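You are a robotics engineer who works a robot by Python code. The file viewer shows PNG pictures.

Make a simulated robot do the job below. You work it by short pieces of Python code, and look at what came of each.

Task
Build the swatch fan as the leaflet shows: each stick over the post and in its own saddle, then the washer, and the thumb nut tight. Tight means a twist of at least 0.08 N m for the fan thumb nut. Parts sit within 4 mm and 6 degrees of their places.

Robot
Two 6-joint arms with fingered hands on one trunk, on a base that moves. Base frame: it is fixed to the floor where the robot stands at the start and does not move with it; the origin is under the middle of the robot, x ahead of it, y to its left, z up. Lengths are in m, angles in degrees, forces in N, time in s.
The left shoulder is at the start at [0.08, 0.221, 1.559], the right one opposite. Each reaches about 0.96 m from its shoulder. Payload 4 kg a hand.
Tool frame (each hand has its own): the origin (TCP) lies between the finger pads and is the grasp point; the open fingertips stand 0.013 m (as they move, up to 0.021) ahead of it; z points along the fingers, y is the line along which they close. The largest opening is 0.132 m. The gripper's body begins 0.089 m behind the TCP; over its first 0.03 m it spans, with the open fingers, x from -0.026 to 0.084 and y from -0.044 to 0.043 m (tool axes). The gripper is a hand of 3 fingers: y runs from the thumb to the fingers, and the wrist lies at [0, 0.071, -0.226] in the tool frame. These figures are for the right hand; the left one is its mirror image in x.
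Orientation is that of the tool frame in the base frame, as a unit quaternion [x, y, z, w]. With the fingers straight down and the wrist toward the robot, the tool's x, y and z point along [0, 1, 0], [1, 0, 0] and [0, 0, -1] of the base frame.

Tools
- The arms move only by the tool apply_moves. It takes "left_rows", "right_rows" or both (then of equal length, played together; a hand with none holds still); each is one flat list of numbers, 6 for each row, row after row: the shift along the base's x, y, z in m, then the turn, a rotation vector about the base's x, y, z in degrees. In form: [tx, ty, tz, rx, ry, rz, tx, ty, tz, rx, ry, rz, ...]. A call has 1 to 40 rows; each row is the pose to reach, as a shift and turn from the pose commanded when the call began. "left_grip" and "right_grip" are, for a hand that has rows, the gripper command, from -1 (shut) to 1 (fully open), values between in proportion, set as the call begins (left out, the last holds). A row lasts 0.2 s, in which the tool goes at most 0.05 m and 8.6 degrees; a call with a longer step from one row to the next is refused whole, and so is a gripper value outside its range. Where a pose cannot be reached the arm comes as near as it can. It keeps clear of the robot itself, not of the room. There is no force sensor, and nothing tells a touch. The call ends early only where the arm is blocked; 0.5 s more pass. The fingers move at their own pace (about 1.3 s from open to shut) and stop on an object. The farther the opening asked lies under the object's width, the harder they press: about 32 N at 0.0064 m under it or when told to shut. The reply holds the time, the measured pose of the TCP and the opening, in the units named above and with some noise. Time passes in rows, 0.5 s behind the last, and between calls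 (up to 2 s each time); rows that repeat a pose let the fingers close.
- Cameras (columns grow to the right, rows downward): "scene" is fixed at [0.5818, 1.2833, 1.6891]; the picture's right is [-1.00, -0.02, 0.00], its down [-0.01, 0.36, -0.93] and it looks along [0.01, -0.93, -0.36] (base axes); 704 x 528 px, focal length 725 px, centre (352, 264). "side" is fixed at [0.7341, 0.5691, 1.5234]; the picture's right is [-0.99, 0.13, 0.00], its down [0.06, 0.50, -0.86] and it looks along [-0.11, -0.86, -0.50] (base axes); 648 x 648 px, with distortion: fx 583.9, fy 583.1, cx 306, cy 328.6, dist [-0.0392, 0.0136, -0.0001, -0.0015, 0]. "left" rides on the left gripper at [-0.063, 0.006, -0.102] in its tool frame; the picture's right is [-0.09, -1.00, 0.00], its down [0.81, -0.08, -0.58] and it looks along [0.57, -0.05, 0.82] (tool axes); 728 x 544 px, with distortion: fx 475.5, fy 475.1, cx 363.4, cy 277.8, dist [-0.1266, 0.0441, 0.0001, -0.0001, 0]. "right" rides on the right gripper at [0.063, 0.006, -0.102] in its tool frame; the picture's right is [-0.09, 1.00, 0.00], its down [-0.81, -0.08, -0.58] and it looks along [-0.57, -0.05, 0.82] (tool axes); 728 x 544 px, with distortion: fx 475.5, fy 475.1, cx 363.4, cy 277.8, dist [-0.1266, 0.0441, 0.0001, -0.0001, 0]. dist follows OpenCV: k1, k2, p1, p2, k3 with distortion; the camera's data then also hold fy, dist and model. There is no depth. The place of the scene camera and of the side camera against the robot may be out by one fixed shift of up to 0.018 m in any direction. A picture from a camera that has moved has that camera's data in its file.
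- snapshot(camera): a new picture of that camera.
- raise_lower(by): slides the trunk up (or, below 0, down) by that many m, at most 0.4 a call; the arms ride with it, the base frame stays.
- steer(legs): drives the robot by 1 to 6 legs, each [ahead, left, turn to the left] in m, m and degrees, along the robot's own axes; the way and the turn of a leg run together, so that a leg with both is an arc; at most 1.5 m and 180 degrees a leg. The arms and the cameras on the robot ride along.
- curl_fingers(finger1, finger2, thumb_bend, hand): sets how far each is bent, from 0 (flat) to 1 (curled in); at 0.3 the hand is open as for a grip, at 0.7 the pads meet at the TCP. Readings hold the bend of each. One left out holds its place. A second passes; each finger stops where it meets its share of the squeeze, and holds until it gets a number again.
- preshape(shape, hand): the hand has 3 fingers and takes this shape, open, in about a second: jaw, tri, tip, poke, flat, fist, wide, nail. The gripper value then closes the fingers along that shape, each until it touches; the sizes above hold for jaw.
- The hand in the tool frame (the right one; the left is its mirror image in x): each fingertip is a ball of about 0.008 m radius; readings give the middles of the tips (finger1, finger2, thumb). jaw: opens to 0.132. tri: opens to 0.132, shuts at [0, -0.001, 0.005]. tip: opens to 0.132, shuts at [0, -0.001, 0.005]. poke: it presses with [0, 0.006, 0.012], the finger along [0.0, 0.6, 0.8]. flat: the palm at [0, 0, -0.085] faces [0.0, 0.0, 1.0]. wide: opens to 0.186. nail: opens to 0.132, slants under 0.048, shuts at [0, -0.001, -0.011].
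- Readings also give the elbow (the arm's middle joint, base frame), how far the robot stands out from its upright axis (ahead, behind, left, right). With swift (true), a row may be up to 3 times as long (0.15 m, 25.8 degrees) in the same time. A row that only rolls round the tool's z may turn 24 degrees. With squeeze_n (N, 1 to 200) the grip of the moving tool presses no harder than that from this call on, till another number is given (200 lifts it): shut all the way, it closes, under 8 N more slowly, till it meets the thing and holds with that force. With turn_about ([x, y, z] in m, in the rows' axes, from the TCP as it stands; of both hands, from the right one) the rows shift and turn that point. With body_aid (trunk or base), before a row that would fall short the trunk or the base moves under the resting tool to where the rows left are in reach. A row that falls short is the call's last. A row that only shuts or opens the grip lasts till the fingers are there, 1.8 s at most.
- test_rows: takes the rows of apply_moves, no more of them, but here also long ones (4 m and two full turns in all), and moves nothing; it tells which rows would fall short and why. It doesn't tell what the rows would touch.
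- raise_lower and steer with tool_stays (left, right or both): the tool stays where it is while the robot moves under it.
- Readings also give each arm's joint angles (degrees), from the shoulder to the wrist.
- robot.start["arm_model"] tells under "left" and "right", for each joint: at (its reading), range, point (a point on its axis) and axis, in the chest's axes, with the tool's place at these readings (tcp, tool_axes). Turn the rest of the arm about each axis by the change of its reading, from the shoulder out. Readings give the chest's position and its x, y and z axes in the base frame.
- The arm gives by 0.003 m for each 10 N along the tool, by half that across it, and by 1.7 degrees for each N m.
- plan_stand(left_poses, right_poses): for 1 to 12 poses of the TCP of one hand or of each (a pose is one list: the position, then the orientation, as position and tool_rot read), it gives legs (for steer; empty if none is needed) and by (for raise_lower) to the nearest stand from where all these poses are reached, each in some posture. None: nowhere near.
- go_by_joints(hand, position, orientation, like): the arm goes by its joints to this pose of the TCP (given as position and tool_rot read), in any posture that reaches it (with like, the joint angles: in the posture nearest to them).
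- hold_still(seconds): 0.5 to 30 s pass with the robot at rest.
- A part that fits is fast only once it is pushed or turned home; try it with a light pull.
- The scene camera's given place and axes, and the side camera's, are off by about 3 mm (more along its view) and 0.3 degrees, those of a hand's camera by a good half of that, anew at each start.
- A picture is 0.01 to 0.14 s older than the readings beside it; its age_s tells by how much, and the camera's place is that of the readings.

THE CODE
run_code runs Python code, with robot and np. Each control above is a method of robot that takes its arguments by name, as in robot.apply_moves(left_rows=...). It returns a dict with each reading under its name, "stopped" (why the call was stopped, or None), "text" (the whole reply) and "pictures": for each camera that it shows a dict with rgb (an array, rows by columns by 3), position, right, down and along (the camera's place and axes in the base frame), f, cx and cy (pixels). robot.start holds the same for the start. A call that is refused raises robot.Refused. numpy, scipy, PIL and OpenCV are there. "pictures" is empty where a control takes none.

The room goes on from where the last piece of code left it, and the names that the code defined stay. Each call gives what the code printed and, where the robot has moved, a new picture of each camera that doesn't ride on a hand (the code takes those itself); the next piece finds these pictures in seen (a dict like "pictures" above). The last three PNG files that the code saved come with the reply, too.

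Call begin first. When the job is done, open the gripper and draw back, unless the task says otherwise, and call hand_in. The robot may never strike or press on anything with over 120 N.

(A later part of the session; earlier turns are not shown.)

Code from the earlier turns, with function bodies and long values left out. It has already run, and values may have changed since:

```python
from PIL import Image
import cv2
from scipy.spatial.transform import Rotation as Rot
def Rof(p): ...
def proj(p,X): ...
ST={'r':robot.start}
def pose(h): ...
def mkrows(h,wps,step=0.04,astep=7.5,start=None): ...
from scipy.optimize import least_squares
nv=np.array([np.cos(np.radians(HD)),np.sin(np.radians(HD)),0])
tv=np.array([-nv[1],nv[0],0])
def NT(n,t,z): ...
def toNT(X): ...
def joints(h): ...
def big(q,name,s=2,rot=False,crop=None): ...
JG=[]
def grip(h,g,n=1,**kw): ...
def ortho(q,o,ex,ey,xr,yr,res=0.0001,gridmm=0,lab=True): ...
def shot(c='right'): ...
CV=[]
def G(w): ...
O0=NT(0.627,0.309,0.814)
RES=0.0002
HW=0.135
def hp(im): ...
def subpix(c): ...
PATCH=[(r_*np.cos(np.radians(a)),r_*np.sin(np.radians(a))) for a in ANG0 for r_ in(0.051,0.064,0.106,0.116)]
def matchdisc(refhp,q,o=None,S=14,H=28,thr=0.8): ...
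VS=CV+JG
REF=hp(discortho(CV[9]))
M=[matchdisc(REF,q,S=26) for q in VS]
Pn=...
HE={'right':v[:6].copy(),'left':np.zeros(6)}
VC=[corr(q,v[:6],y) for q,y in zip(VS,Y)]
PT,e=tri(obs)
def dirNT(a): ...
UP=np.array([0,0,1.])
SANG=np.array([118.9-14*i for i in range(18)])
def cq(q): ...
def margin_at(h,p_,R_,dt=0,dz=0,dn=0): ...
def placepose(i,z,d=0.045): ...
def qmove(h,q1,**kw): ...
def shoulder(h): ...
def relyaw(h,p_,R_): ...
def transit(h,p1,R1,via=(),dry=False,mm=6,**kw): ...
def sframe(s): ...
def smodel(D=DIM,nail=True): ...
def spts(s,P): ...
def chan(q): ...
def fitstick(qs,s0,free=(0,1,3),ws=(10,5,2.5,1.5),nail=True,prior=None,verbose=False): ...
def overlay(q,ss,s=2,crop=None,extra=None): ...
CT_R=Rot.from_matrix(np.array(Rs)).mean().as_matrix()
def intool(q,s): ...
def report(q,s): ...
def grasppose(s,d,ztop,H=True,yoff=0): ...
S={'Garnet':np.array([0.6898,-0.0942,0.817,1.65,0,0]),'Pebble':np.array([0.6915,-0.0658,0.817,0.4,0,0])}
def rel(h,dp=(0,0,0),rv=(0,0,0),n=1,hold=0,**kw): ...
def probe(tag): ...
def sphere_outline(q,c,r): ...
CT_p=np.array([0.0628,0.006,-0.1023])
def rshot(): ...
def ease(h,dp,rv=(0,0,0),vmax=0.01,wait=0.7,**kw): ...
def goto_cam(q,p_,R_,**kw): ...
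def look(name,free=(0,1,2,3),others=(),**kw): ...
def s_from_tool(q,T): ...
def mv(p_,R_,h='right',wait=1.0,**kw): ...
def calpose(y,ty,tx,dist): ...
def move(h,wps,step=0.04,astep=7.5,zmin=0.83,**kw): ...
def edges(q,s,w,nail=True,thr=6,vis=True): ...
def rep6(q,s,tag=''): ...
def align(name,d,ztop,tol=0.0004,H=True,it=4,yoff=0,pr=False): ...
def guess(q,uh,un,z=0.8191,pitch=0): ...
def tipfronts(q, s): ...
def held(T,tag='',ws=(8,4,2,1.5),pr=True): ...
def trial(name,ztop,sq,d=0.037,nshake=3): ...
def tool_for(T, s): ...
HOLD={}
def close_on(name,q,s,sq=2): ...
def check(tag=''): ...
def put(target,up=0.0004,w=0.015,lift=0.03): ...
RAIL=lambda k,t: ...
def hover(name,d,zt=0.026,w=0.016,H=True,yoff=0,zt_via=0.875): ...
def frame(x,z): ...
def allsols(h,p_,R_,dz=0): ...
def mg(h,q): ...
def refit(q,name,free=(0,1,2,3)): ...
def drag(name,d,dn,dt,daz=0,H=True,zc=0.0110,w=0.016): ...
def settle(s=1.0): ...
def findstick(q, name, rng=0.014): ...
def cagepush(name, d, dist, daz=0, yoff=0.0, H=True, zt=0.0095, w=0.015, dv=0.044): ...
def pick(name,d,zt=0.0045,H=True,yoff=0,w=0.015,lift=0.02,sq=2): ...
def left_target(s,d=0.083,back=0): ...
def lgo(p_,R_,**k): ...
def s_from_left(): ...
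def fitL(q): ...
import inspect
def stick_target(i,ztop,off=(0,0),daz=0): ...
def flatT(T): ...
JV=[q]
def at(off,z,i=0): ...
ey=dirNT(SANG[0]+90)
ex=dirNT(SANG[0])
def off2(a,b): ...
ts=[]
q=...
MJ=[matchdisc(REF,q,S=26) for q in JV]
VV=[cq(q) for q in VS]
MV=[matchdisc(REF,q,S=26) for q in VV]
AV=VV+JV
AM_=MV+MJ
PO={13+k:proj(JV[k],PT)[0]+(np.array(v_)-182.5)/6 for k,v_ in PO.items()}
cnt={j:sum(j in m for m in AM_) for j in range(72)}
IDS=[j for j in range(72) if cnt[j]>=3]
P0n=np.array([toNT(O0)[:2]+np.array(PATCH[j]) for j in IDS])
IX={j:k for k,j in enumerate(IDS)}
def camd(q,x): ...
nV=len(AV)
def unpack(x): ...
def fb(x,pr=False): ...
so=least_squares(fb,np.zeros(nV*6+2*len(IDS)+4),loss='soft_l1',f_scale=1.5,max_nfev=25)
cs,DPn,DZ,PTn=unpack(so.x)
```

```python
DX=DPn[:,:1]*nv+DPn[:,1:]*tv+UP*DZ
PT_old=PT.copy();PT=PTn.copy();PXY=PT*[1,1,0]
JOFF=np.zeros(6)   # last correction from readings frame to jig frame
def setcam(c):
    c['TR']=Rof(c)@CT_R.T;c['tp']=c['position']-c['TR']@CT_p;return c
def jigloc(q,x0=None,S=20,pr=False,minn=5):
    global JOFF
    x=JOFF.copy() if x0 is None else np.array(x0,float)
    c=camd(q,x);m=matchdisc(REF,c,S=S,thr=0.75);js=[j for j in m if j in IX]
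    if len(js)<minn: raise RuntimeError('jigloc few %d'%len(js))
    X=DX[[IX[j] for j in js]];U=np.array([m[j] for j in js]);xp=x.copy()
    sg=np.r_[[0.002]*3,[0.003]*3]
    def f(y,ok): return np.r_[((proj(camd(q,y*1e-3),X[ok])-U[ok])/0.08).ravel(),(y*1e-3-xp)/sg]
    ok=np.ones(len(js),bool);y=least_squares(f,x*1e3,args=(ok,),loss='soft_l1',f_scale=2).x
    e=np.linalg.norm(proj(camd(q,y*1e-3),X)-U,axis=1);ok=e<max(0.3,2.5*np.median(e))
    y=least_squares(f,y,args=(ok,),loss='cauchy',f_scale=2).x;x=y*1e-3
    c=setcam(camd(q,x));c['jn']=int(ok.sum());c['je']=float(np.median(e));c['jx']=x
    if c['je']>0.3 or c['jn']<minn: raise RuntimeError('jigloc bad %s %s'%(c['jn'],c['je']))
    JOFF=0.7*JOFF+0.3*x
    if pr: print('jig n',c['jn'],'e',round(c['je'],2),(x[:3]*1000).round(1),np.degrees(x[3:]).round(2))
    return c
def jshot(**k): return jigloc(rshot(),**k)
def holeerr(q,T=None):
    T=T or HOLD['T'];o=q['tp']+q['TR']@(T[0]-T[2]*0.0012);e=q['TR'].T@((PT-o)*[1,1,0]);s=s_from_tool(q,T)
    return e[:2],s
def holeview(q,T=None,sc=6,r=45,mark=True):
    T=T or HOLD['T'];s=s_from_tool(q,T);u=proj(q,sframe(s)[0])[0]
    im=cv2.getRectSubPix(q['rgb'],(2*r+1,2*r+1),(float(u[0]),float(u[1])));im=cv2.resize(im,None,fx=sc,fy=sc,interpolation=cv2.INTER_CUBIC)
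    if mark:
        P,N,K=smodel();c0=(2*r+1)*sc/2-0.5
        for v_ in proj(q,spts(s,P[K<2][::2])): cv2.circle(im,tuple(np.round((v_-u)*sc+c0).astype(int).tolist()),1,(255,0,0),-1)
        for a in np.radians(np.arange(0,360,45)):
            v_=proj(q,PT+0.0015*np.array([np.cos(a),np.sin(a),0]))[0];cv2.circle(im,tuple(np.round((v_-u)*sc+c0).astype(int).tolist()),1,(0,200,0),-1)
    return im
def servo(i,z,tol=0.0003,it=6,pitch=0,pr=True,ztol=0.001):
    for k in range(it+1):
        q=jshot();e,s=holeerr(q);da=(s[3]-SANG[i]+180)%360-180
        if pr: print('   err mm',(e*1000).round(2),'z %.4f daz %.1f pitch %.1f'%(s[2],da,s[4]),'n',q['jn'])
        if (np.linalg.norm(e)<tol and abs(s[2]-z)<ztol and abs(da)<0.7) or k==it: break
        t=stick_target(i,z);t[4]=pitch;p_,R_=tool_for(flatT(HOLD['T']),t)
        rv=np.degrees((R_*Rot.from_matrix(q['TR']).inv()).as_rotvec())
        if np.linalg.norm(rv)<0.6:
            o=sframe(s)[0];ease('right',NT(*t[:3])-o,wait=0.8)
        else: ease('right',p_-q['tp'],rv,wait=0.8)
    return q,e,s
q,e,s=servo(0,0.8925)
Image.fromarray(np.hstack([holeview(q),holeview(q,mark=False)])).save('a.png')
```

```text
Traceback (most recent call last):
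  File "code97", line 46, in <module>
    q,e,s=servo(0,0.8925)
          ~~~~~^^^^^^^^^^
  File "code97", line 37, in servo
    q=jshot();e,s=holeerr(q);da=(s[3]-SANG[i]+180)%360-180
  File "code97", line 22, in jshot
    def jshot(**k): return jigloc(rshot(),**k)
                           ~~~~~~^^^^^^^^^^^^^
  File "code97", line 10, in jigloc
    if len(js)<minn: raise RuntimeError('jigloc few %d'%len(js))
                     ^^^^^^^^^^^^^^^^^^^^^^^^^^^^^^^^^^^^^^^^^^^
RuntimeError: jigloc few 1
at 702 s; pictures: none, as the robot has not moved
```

```python
AVc=[camd(q,cs[k]) for k,q in enumerate(AV)]
OJ=PXY+UP*DZ
def dortho(q): return hp(ortho(q,OJ,tv,nv,(-HW,HW),(-HW,HW),res=RES))
ORT=[dortho(c) for c in AVc]
TPL={};Hh=26
for j in range(72):
    cx=int(round((PATCH[j][1]+HW)/RES));cy=int(round((PATCH[j][0]+HW)/RES))
    X_=OJ+tv*(cx*RES-HW)+nv*(cy*RES-HW)
    ts=[]
    for c,g in zip(AVc,ORT):
        uv=proj(c,X_)[0]
        if 30<uv[0]<698 and 30<uv[1]<514: ts.append(g[cy-Hh:cy+Hh+1,cx-Hh:cx+Hh+1])
    if len(ts)<2: continue
    A_=np.array([t.ravel() for t in ts]);Cc=np.corrcoef(A_);k=np.argmax((Cc>0.93).sum(1)+Cc.mean(1)*0.1);sel=Cc[k]>0.93
    if sel.sum()>=2 and A_[sel].mean(0).std()>0.02: TPL[j]=(cx,cy,X_,A_[sel].mean(0).reshape(2*Hh+1,-1).astype(np.float32),int(sel.sum()))
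print(len(TPL),{j:t[4] for j,t in TPL.items()})
def matchj(c,S_=20,thr=0.8):
    g=dortho(c);X=[];U=[]
    for j,(cx,cy,X_,T_,n_) in TPL.items():
        W=g[max(0,cy-Hh-S_):cy+Hh+S_+1,max(0,cx-Hh-S_):cx+Hh+S_+1]
        if W.shape!=(2*(Hh+S_)+1,)*2: continue
        s=subpix(cv2.matchTemplate(W,T_,cv2.TM_CCOEFF_NORMED))
        if s is None or s[2]<thr: continue
        uv=proj(c,X_+tv*(s[0]-S_)*RES+nv*(s[1]-S_)*RES)[0]
        if 20<uv[0]<708 and 20<uv[1]<524: X.append(X_);U.append(uv)
    return np.array(X),np.array(U)
q=rshot();X,U=matchj(q);print(len(X),(proj(q,X)-U).round(1) if len(X) else None)
big(q,'a.png',1.5)
```

```text
60 {0: 15, 1: 13, 2: 13, 3: 12, 4: 15, 5: 16, 6: 11, 7: 11, 8: 15, 9: 16, 10: 11, 11: 11, 12: 16, 13: 16, 14: 13, 15: 13, 16: 17, 17: 17, 18: 11, 19: 13, 20: 17, 21: 16, 22: 7, 23: 13, 24: 17, 25: 15, 26: 7, 27: 11, 28: 13, 29: 14, 30: 4, 31: 5, 32: 12, 33: 11, 34: 2, 35: 4, 36: 12, 37: 11, 38: 3, 39: 4, 40: 12, 41: 12, 42: 3, 43: 5, 44: 12, 45: 11, 46: 4, 48: 12, 49: 10, 50: 3, 52: 12, 53: 9, 56: 12, 57: 11, 60: 12, 61: 10, 64: 12, 65: 10, 68: 12, 69: 10}
27 [[-3.6 -1.3]
 [-3.6 -1.1]
 [-3.1 -1. ]
 [-3.  -1. ]
 [-3.5 -1.2]
 [-3.4 -1.2]
 [-3.6 -1.2]
 [-3.5 -1.2]
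 [-3.7 -1.3]
 [-3.6 -1.2]
 [-3.3 -1.1]
 [-3.2 -1. ]
 [-3.7 -1.3]
 [-3.6 -1.3]
 [-3.3 -1.2]
 [-3.3 -1.1]
 [-3.8 -1.4]
 [-3.7 -1.2]
 [-3.5 -1.2]
 [-3.3 -1.2]
 [-3.9 -1.3]
 [-3.9 -1.3]
 [-3.6 -1.2]
 [-3.6 -1.2]
 [-4.  -1.4]
 [-4.  -1.4]
 [-3.9 -1.3]]
at 702 s; pictures: a.png
```

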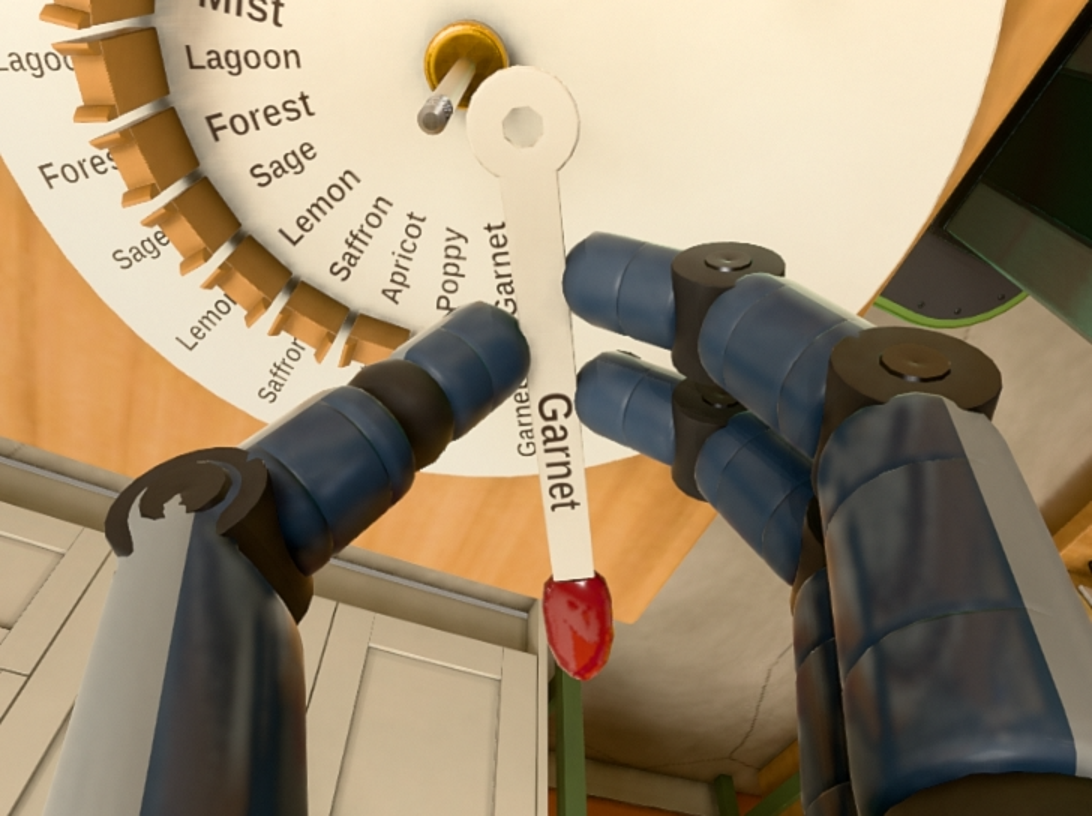

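```python
def jigloc(q,x0=None,S_=20,pr=False,minn=4):
    global JOFF
    x=JOFF.copy() if x0 is None else np.array(x0,float)
    c=camd(q,x);X,U=matchj(c,S_=S_)
    if len(X)<minn: big(q,'err.png');raise RuntimeError('jigloc few %d'%len(X))
    xp=x.copy();sg=np.r_[[0.002]*3,[0.0025]*3]
    def f(y,ok): return np.r_[((proj(camd(q,y*1e-3),X[ok])-U[ok])/0.08).ravel(),(y*1e-3-xp)/sg]
    ok=np.ones(len(X),bool);y=least_squares(f,x*1e3,args=(ok,),loss='soft_l1',f_scale=2).x
    e=np.linalg.norm(proj(camd(q,y*1e-3),X)-U,axis=1);ok=e<max(0.3,2.5*np.median(e))
    y=least_squares(f,y,args=(ok,),loss='cauchy',f_scale=2).x;x=y*1e-3
    c=setcam(camd(q,x));c['jn']=int(ok.sum());c['je']=float(np.median(e));c['jx']=x
    if c['je']>0.3 or c['jn']<minn: big(q,'err.png');raise RuntimeError('jigloc bad %s %s'%(c['jn'],c['je']))
    JOFF=0.7*JOFF+0.3*x
    if pr: print('jig n',c['jn'],'e',round(c['je'],2),(x[:3]*1000).round(1),np.degrees(x[3:]).round(2))
    return c
for k in range(3):
    q=jshot(pr=True);print(holeerr(q))
q,e,s=servo(0,0.8925)
Image.fromarray(np.hstack([holeview(q),holeview(q,mark=False)])).save('a.png')
```

```text
jig n 27 e 0.04 [ 1.5 -0.6 -0.1] [0.   0.02 0.  ]
(array([ 0.003, -0.015]), array([  0.611 ,   0.3051,   0.9   , 118.8514,  -0.3248,  -0.006 ]))
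jig n 27 e 0.03 [ 1.5 -0.6 -0.1] [0.01 0.01 0.  ]
(array([ 0.003, -0.015]), array([  0.611 ,   0.3051,   0.9   , 118.8508,  -0.3226,  -0.0152]))
jig n 27 e 0.03 [ 1.5 -0.6 -0.1] [ 0.01  0.01 -0.  ]
(array([ 0.003, -0.015]), array([  0.611 ,   0.3051,   0.9   , 118.8476,  -0.3186,  -0.015 ]))
   err mm [  3.01 -14.98] z 0.9000 daz -0.1 pitch -0.3 n 27
   err mm [-0.15 -0.55] z 0.8929 daz -0.0 pitch -0.3 n 22
   err mm [-0.19  0.58] z 0.8926 daz -0.1 pitch -0.3 n 21
   err mm [ 0.19 -0.19] z 0.8929 daz -0.1 pitch -0.3 n 22
at 708 s; pictures: scene, side, a.png
```

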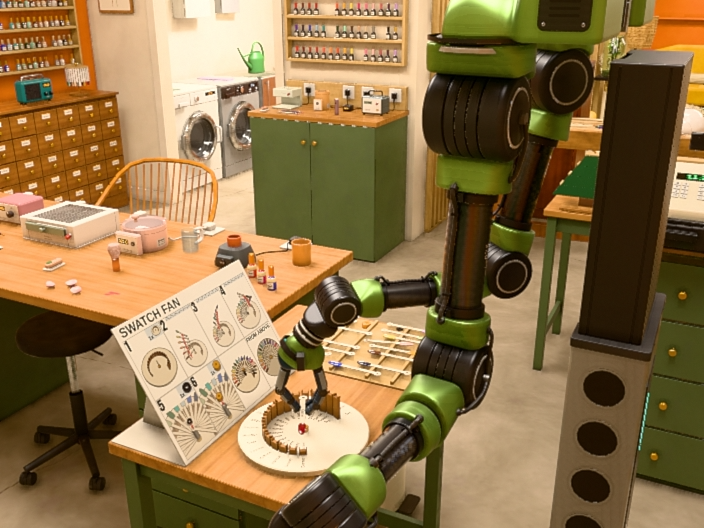

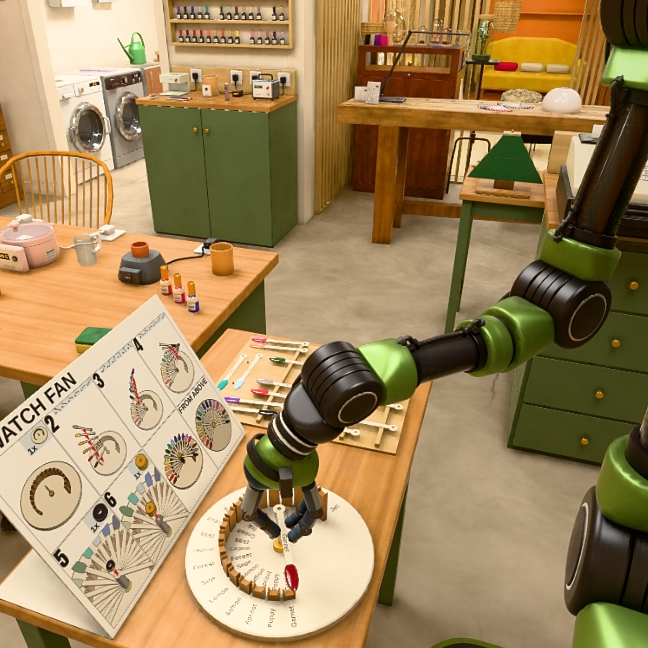

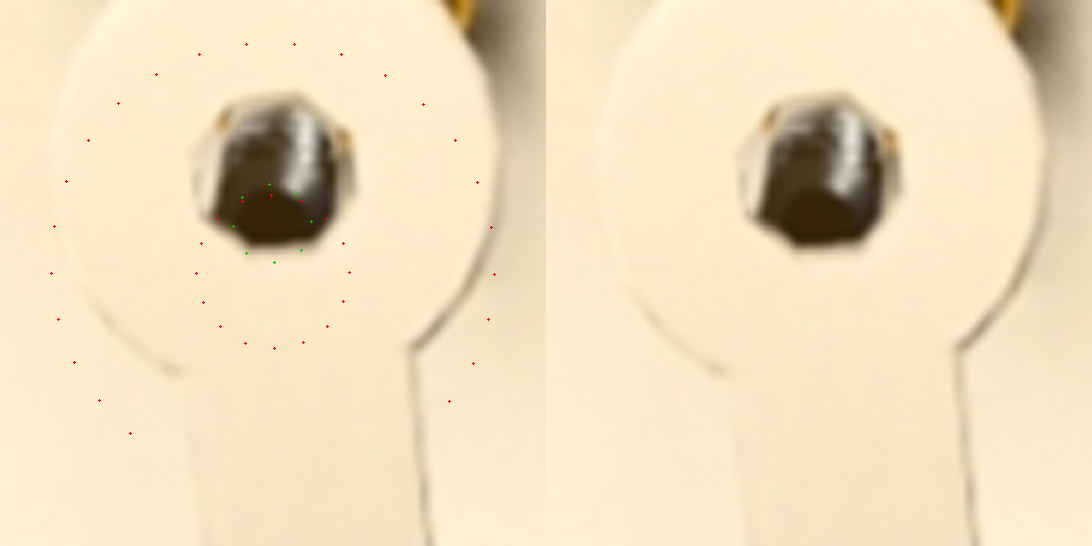

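```python
q=jshot(pr=True);s=s_from_tool(q,HOLD['T'])
Image.fromarray(overlay(q,[s],s=1.5,extra=[PT])).save('a.png')
print(ST['r']['right_gripper_width'],np.array(ST['r']['right_fingertips'])*1000)
qs=shot('side');big(qs,'b.png',s=6,crop=(220,470,380,620))
```

```text
jig n 22 e 0.06 [-0.5 -0.1  1.1] [0.06 0.02 0.01]
0.0055 [[ 12.5  11.1   4.6]
 [-11.8  10.7   4.6]
 [  0.6 -11.6   4.2]]
at 708 s; pictures: a.png, b.png
```

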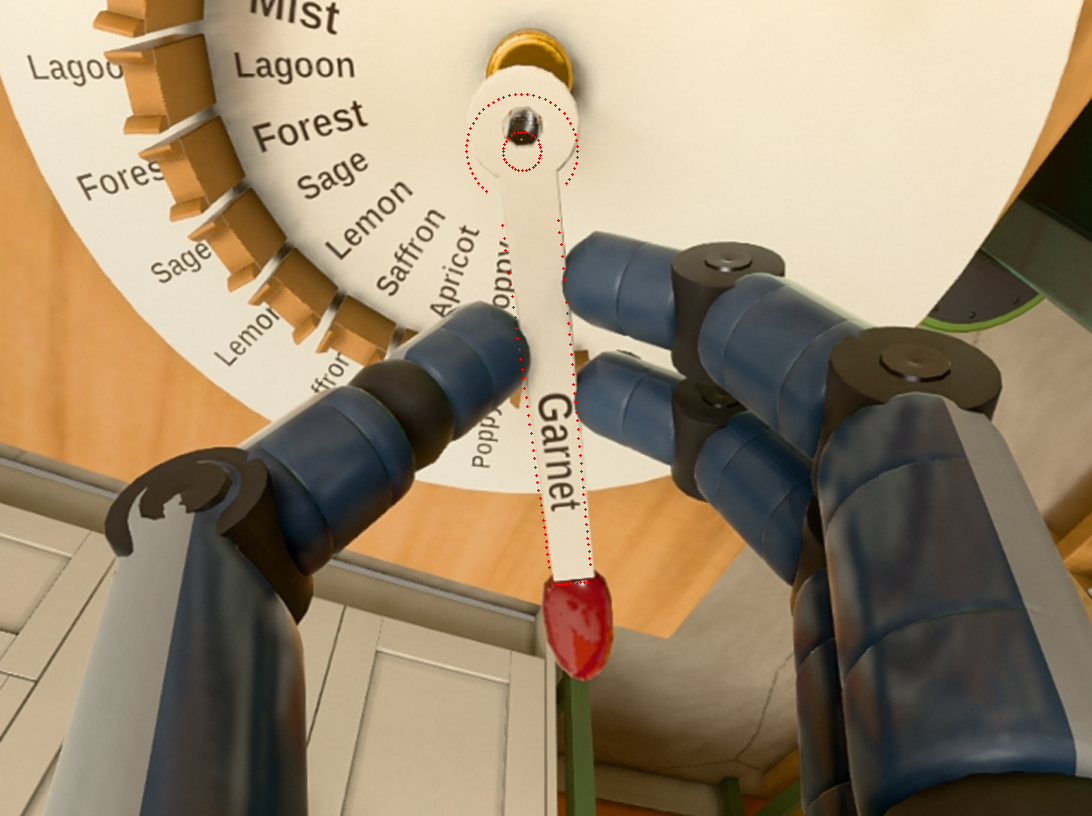

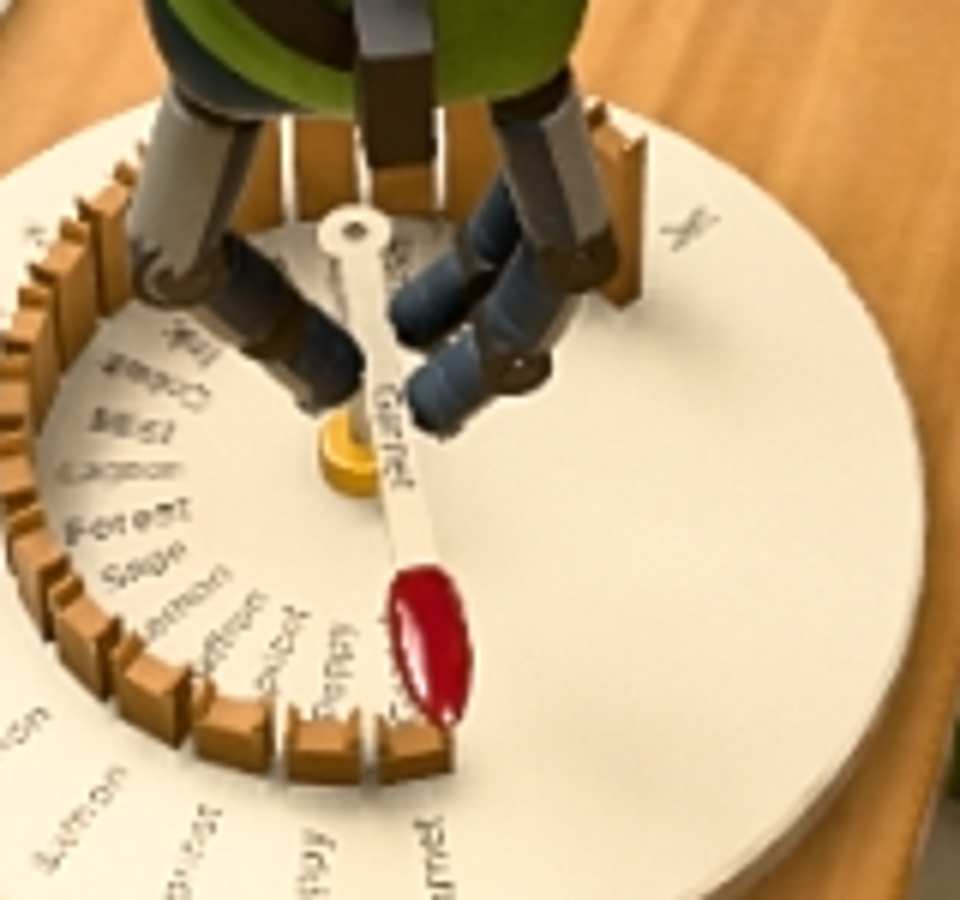

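```python
def setcam(c):
    c['TR']=Rof(c)@CT_R.T;c['tp']=c['position']-Rof(c)@HE['right'][:3]-c['TR']@CT_p;return c
q=rshot();print(q['tp']-setcam(dict(q))['tp'])
q,e,s=servo(0,0.8915)
Image.fromarray(np.hstack([holeview(q),holeview(q,mark=False)])).save('a.png')
```

```text
[ 0.0002 -0.0002 -0.0001]
   err mm [-3.22 -0.83] z 0.8939 daz -0.1 pitch -0.3 n 22
   err mm [-0.4  -0.28] z 0.8913 daz -0.0 pitch -0.3 n 23
   err mm [-0.01 -0.01] z 0.8916 daz -0.0 pitch -0.3 n 22
at 711 s; pictures: scene, side, a.png
```

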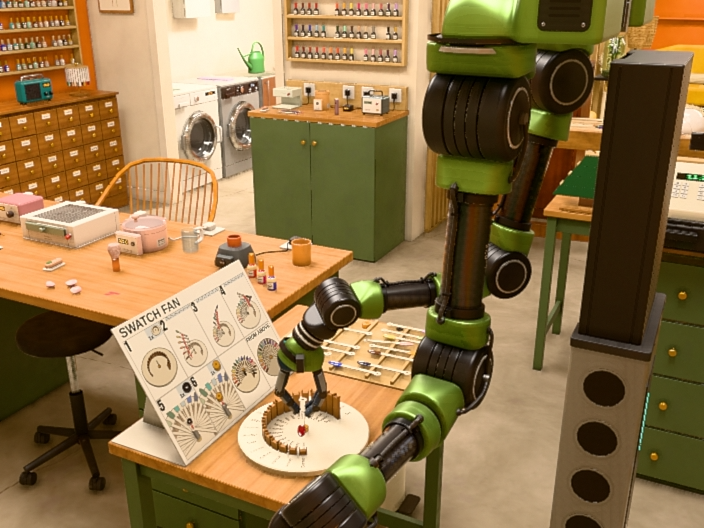

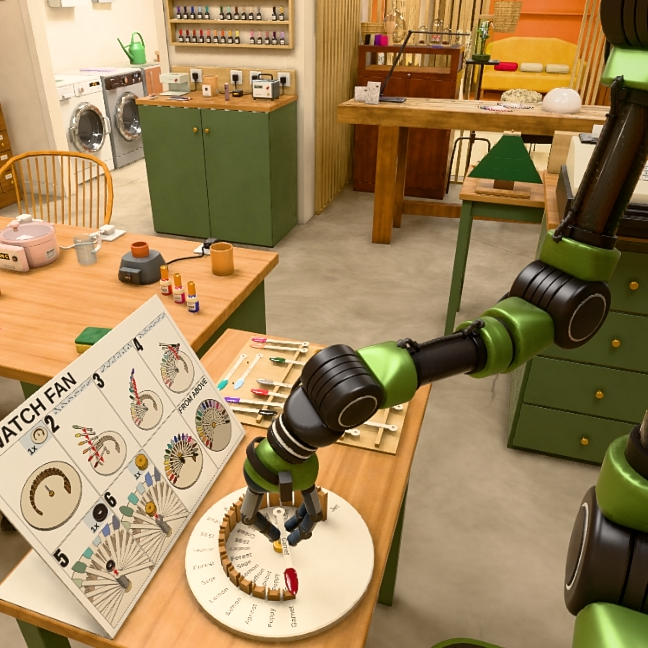

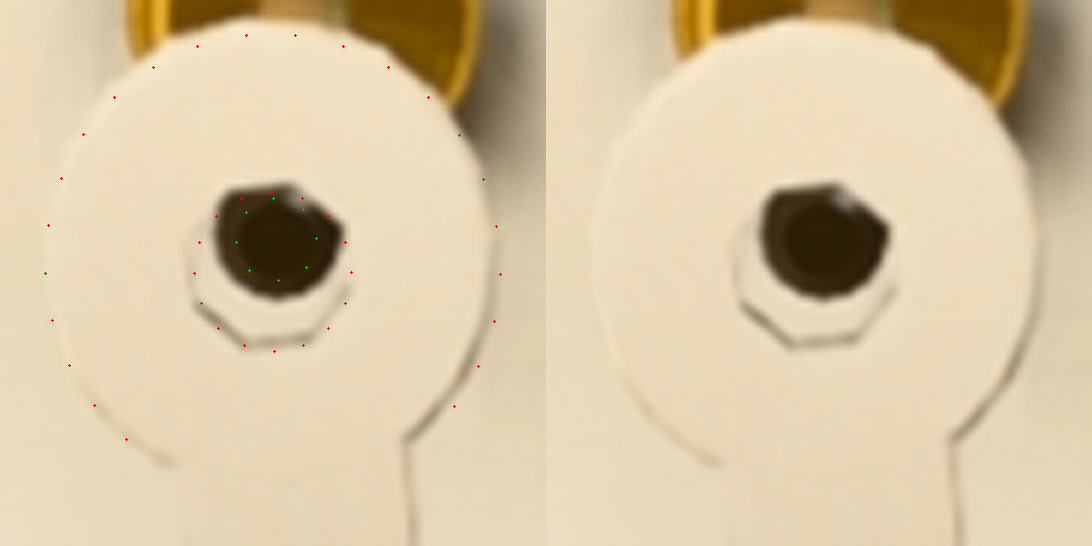

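```python
def setcam(c):
    Rr=Rof(c)@Rot.from_rotvec(HE['right'][3:6]).as_matrix().T
    c['TR']=Rr@CT_R.T;c['tp']=c['position']-Rr@HE['right'][:3]-c['TR']@CT_p;return c
q=rshot();print(q['tp']-setcam(dict(q))['tp'])
q=jshot();e,s=holeerr(q);print(e*1000,s)
ims=[holeview(q,sc=4)]
for dz in (0.005,0.006):
    ease('right',(0,0,-dz),wait=0.6);q=jshot();e,s=holeerr(q);print(e*1000,s);ims.append(holeview(q,sc=4))
Image.fromarray(np.hstack(ims)).save('a.png')
```

```text
[ 0. -0.  0.]
[-0.2155  0.2066] [  0.6259   0.3095   0.8915 118.9035  -0.4392  -0.1504]
[0.094  0.7024] [  0.6261   0.31     0.8862 118.8899  -0.4513  -0.1644]
[-0.0991  0.0261] [  0.6256   0.3095   0.8807 118.905   -0.4577  -0.1482]
at 714 s; pictures: scene, side, a.png
```

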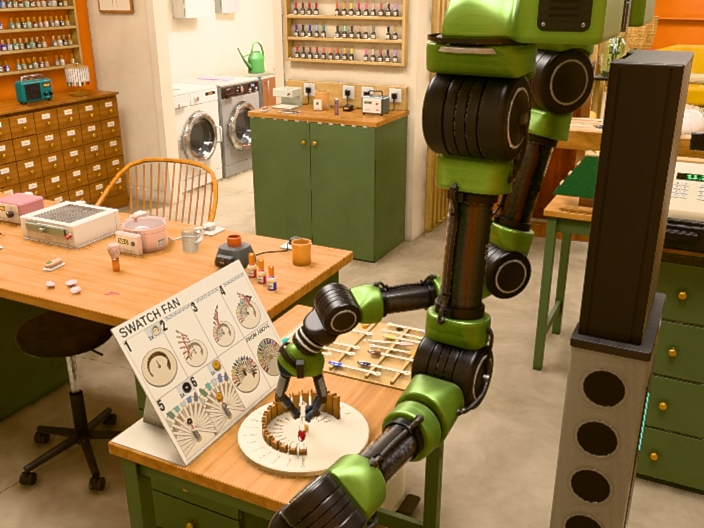

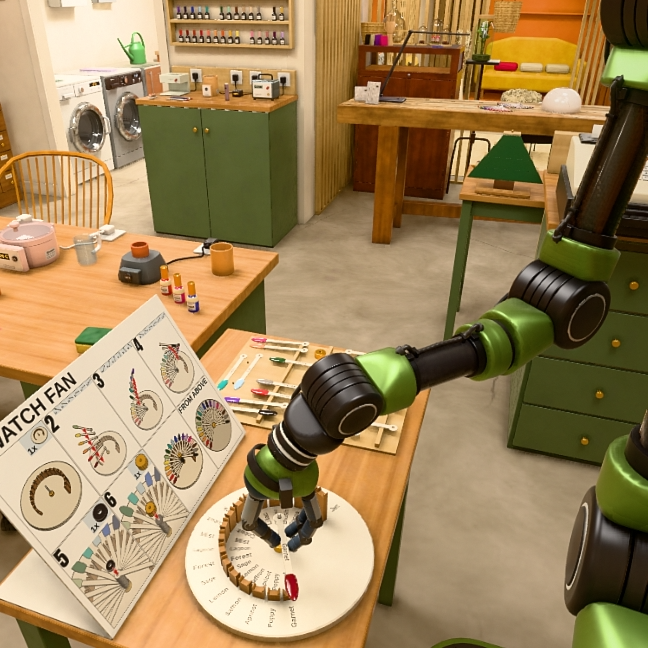

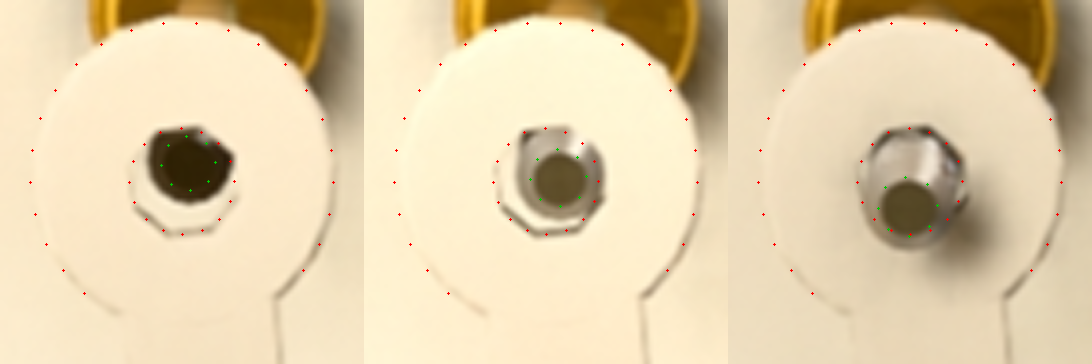

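```python
def setref(q=None):
    q=q or rshot();s=s_from_tool(q,HOLD['T'])
    m=np.zeros(q['rgb'].shape[:2],np.uint8)
    poly=proj(q,spts(s,np.array([[0.058,-0.0033],[0.100,-0.0033],[0.100,0.0033],[0.058,0.0033]])));cv2.fillPoly(m,[np.round(poly).astype(np.int32)],1)
    ys,xs=np.where(m);b=(ys.min(),ys.max()+1,xs.min(),xs.max()+1)
    HOLD['ref']=(cv2.cvtColor(q['rgb'],cv2.COLOR_RGB2GRAY)[b[0]:b[1],b[2]:b[3]].astype(np.float32),m[b[0]:b[1],b[2]:b[3]].astype(np.float32),b)
def gshift(q,R=20):
    T_,m,b=HOLD['ref'];g=cv2.cvtColor(q['rgb'],cv2.COLOR_RGB2GRAY).astype(np.float32)
    g=cv2.copyMakeBorder(g,R,R,R,R,cv2.BORDER_REPLICATE)
    c=np.nan_to_num(cv2.matchTemplate(g[b[0]:b[1]+2*R,b[2]:b[3]+2*R],T_,cv2.TM_CCOEFF_NORMED,mask=m),posinf=0,neginf=0);s=subpix(c)
    return np.array([99,99,0.]) if s is None else np.array([s[0]-R,s[1]-R,s[2]])
setref()
def descend(i,z1,step=0.012,gain=0.8,pr=True,lim=4):
    ims=[]
    while True:
        q=jshot();e,s=holeerr(q);g=gshift(q);ims.append(holeview(q,sc=3))
        if pr: print('   z %.4f err'%s[2],(e*1000).round(2),'daz %.1f'%((s[3]-SANG[i]+180)%360-180),'shift',g.round(1),'n',q['jn'])
        if np.abs(g[:2]).max()>lim: big(q,'err.png',1.5);raise RuntimeError('stick moved in grip')
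        if s[2]<z1+0.0007: break
        dz=s[2]-z1;dz=dz/np.ceil(dz/step)
        o=sframe(s)[0];ease('right',(PT-o)*[1,1,0]*gain-UP*dz,wait=0.5)
    return q,ims
q,ims=descend(0,0.8345)
Image.fromarray(np.hstack(ims[-4:])).save('a.png');big(q,'b.png',1.5)
```

```text
z 0.8807 err [-0.09  0.03] daz 0.0 shift [0. 0. 1.] n 22
   z 0.8689 err [-0.45  0.11] daz -0.0 shift [ 0.  -0.1  1. ] n 20
   z 0.8580 err [0.59 0.39] daz -0.0 shift [-0.9 -3.   0.9] n 18
   z 0.8461 err [0.14 0.07] daz 0.0 shift [ 0.1 -2.9  0.9] n 15
   z 0.8346 err [-0.06 -0.57] daz 0.0 shift [ 0.1 -3.   0.9] n 13
at 722 s; pictures: scene, side, a.png, b.png
```

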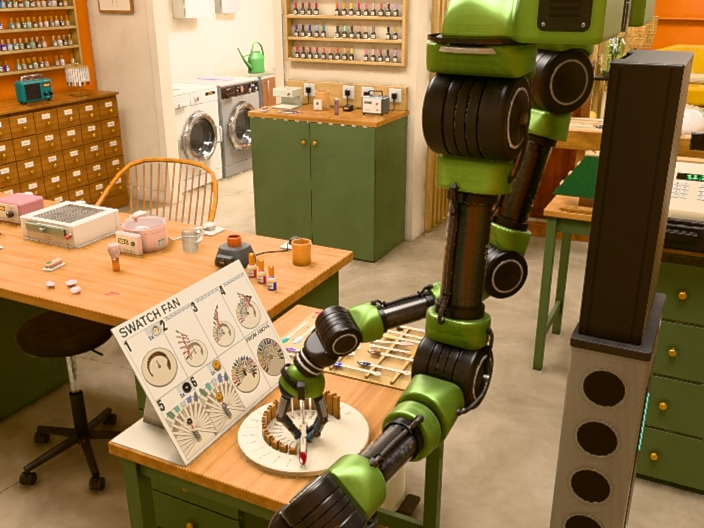

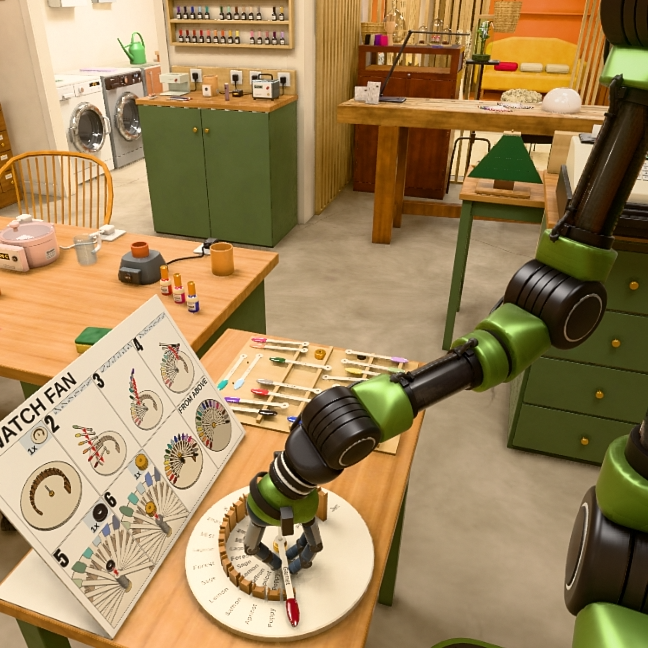

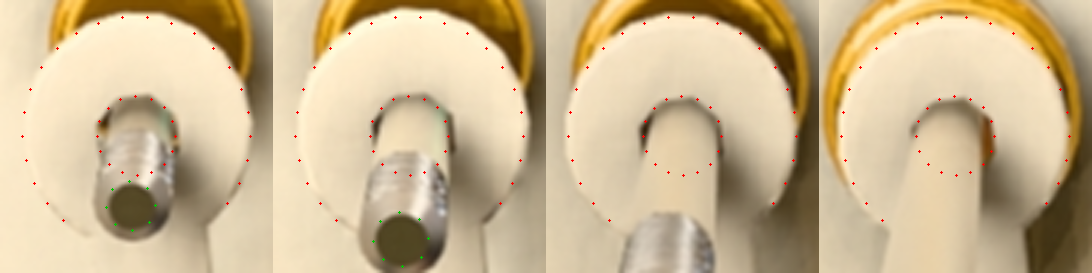

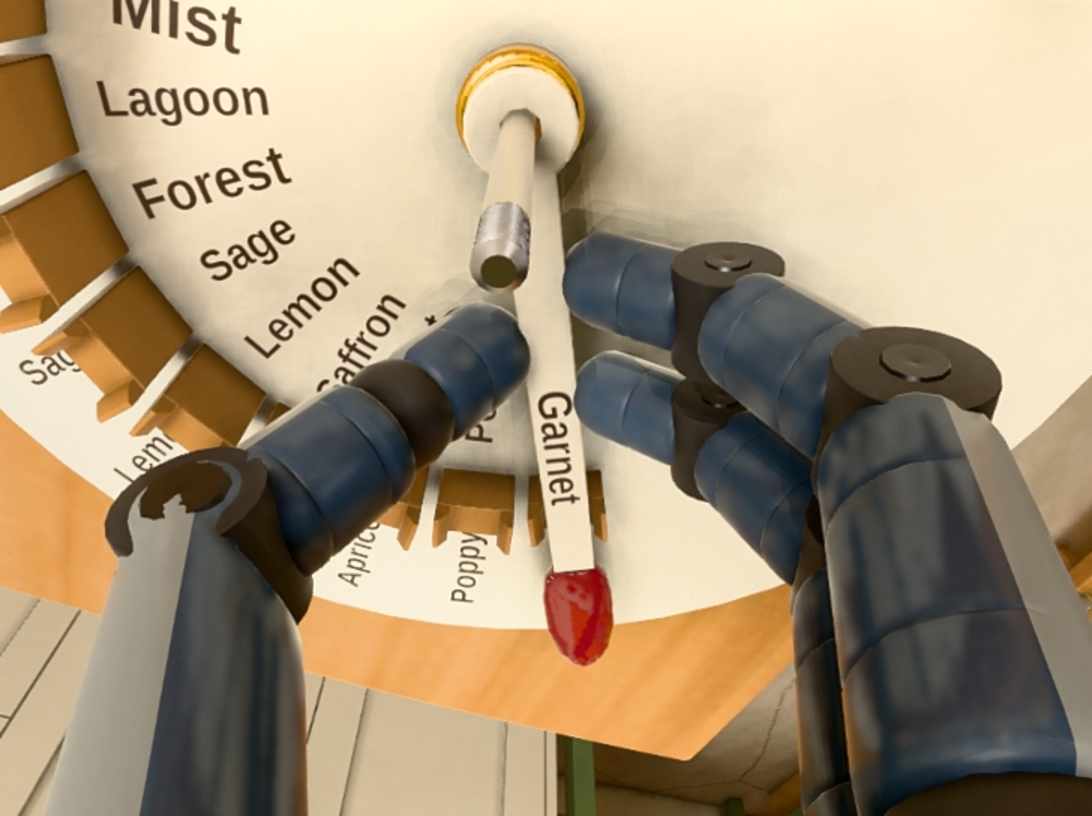

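```python
grip('right',G(0.015),n=3);settle(0.7)
q=jshot();big(q,'a.png',1.5)
ease('right',(0,0,0.03),wait=0.6)
q=jshot()
s0=stick_target(0,0.8287)
Image.fromarray(overlay(q,[s0],s=1.5,extra=[PT])).save('b.png')
```

```text
at 726 s; pictures: scene, side, a.png, b.png
```

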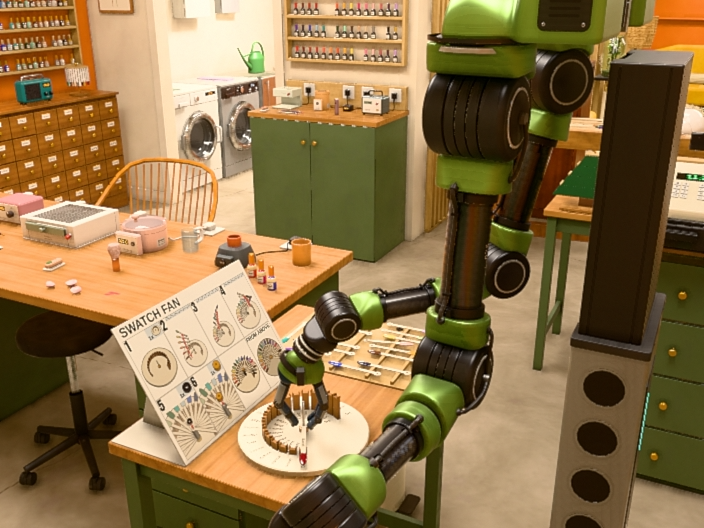

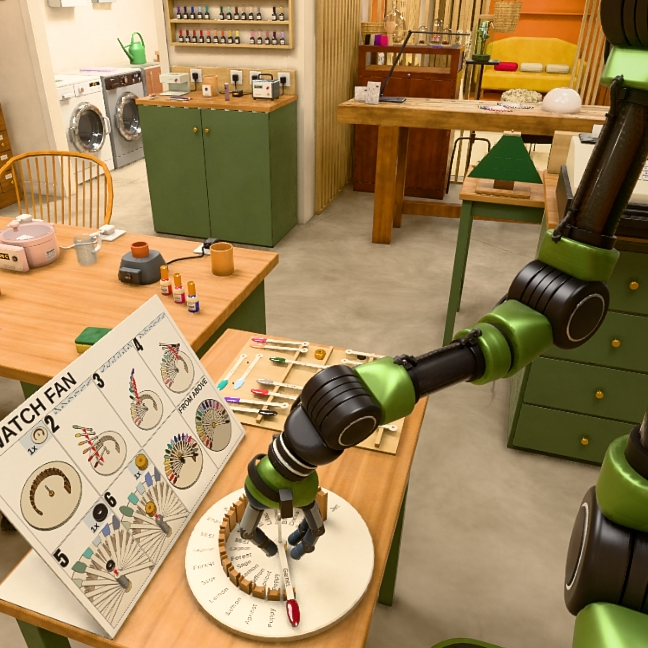

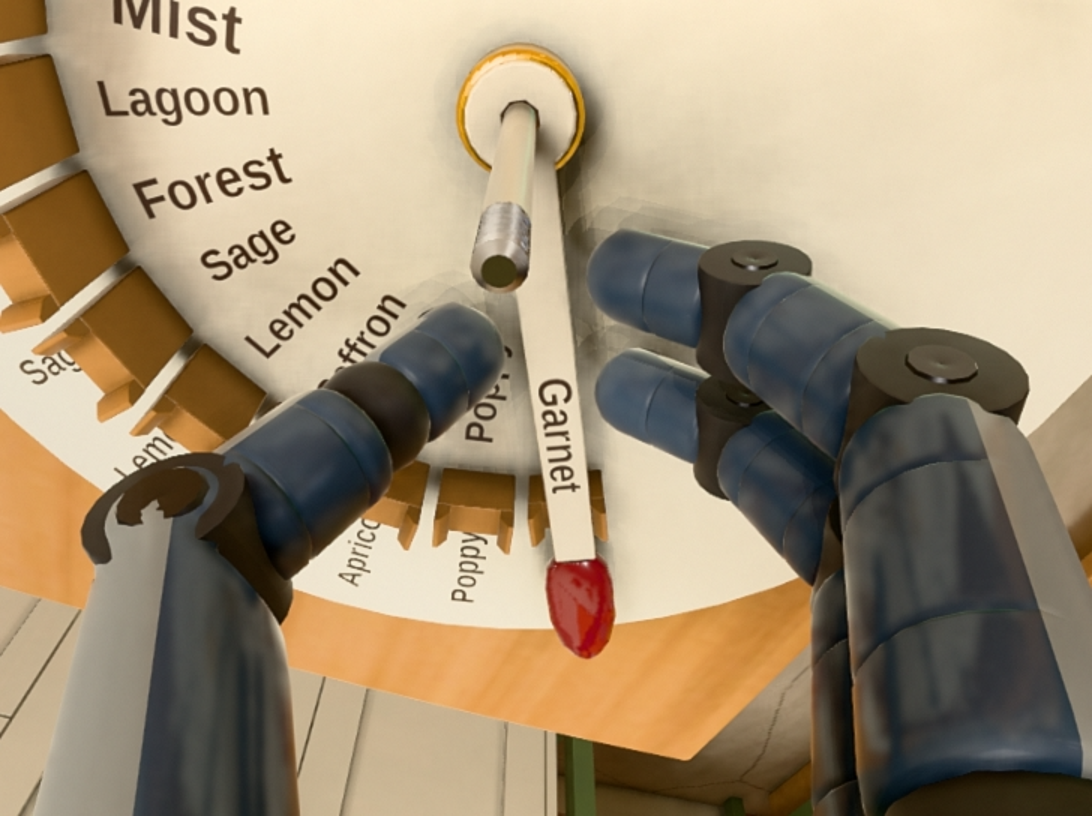

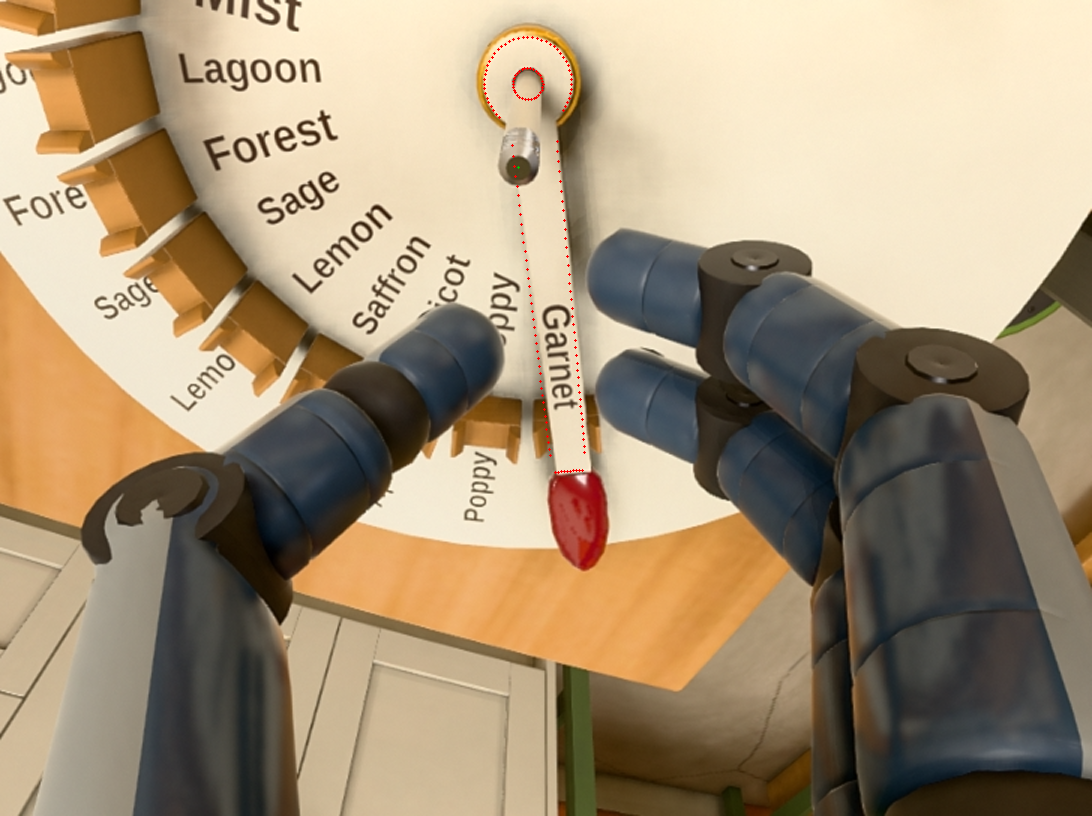

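```python
src=inspect.getsource(transit).replace('def transit(','def transit_wps(')
src=src[:src.index('    if dry:')]+'    return wps,dyy,tau.max()\n'
exec(src)
NPLACED=1
def clearance(rows,heldT=None,w=0.016):
    # least height over the jig (post top), the rack and the leaflet
    pts=[[sx*0.02,sy*(w/2+0.018),0.013] for sx in(-1,1) for sy in(-1,1)]+[[sx*0.03,sy*0.06,-0.03] for sx in(-1,1) for sy in(-1,1)]+[[0.09,0,-0.085]]
    if heldT is not None: pts+=[heldT[0]+heldT[1]*a+np.array([0,0,0.004]) for a in(-0.008,0.03,0.06,0.09,0.121)]
    pts=np.array(pts);worst=(9,None)
    for k,(p_,R_) in enumerate(rows):
        X=p_+R_.apply(pts);n_=X@nv;t_=X@tv;z=X[:,2];r=np.linalg.norm((X-PT)[:,:2],axis=1)
        floor=np.where(r<0.135,0.887,0.828)
        lf=np.where((t_>0.04)&(n_>0.76),0.803+(n_-0.76)*1.7,0)
        c=(z-np.maximum(floor,lf)).min()
        if c<worst[0]: worst=(round(float(c),4),k)
    return worst
def carry(p_,R_,heldT=None,zv=0.90,cmin=0.006,wait=0.8):
    p0,R0=pose('right')
    for z in(zv,zv+0.02,zv+0.04,zv+0.06,zv+0.08):
        up0=np.r_[p0[:2],max(z,p0[2])];up1=np.r_[p_[:2],max(z,p_[2])]
        pre=[(up0,R0)] if up0[2]>p0[2]+1e-4 else []
        sv=ST['r'];q0=joints('right')
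        # rotation only between the two raised points
        ST['r']=dict(sv);ST['r']['right_position']=list(up0)
        try: wps,dyy,tau=transit_wps('right',up1,R_)
        finally: ST['r']=sv
        rows=mkrows('right',wps,0.02,4,start=(up0,R0));c=clearance(rows,heldT)
        if c[0]>=cmin: break
    else: raise RuntimeError('no clear path %s'%(c,))
    wps=pre+wps+([(p_,R_)] if up1[2]>p_[2]+1e-4 else [])
    print('carry z %.3f turn %d tilt %d clear'%(z,dyy,tau),c)
    move('right',wps,step=0.04,astep=8.0)
    if wait: settle(wait)
def gorack(name,d,H=True,w=0.016,zt=0.05):
    p_,R_=grasppose(S[name],d,zt,H);carry(p_,R_,wait=0.5)
ease('right',(0,0,0.04),vmax=0.02,wait=0)
gorack('Poppy',0.0465)
q=rshot();s,i=findstick(q,'Poppy',0.004);print(s,i)
Image.fromarray(overlay(q,[s],s=1.5)).save('a.png')
```

```text
carry z 0.920 turn -116 tilt 0 clear (0.0198, 0)
[ 0.6886 -0.0303  0.8174  1.6308 -0.0263  0.    ] {'n': [24, 32, 78, 10], 'med': [-0.4, 0.23, -0.03, 0.12], 'mad': 0.14}
at 734 s; pictures: scene, side, a.png
```

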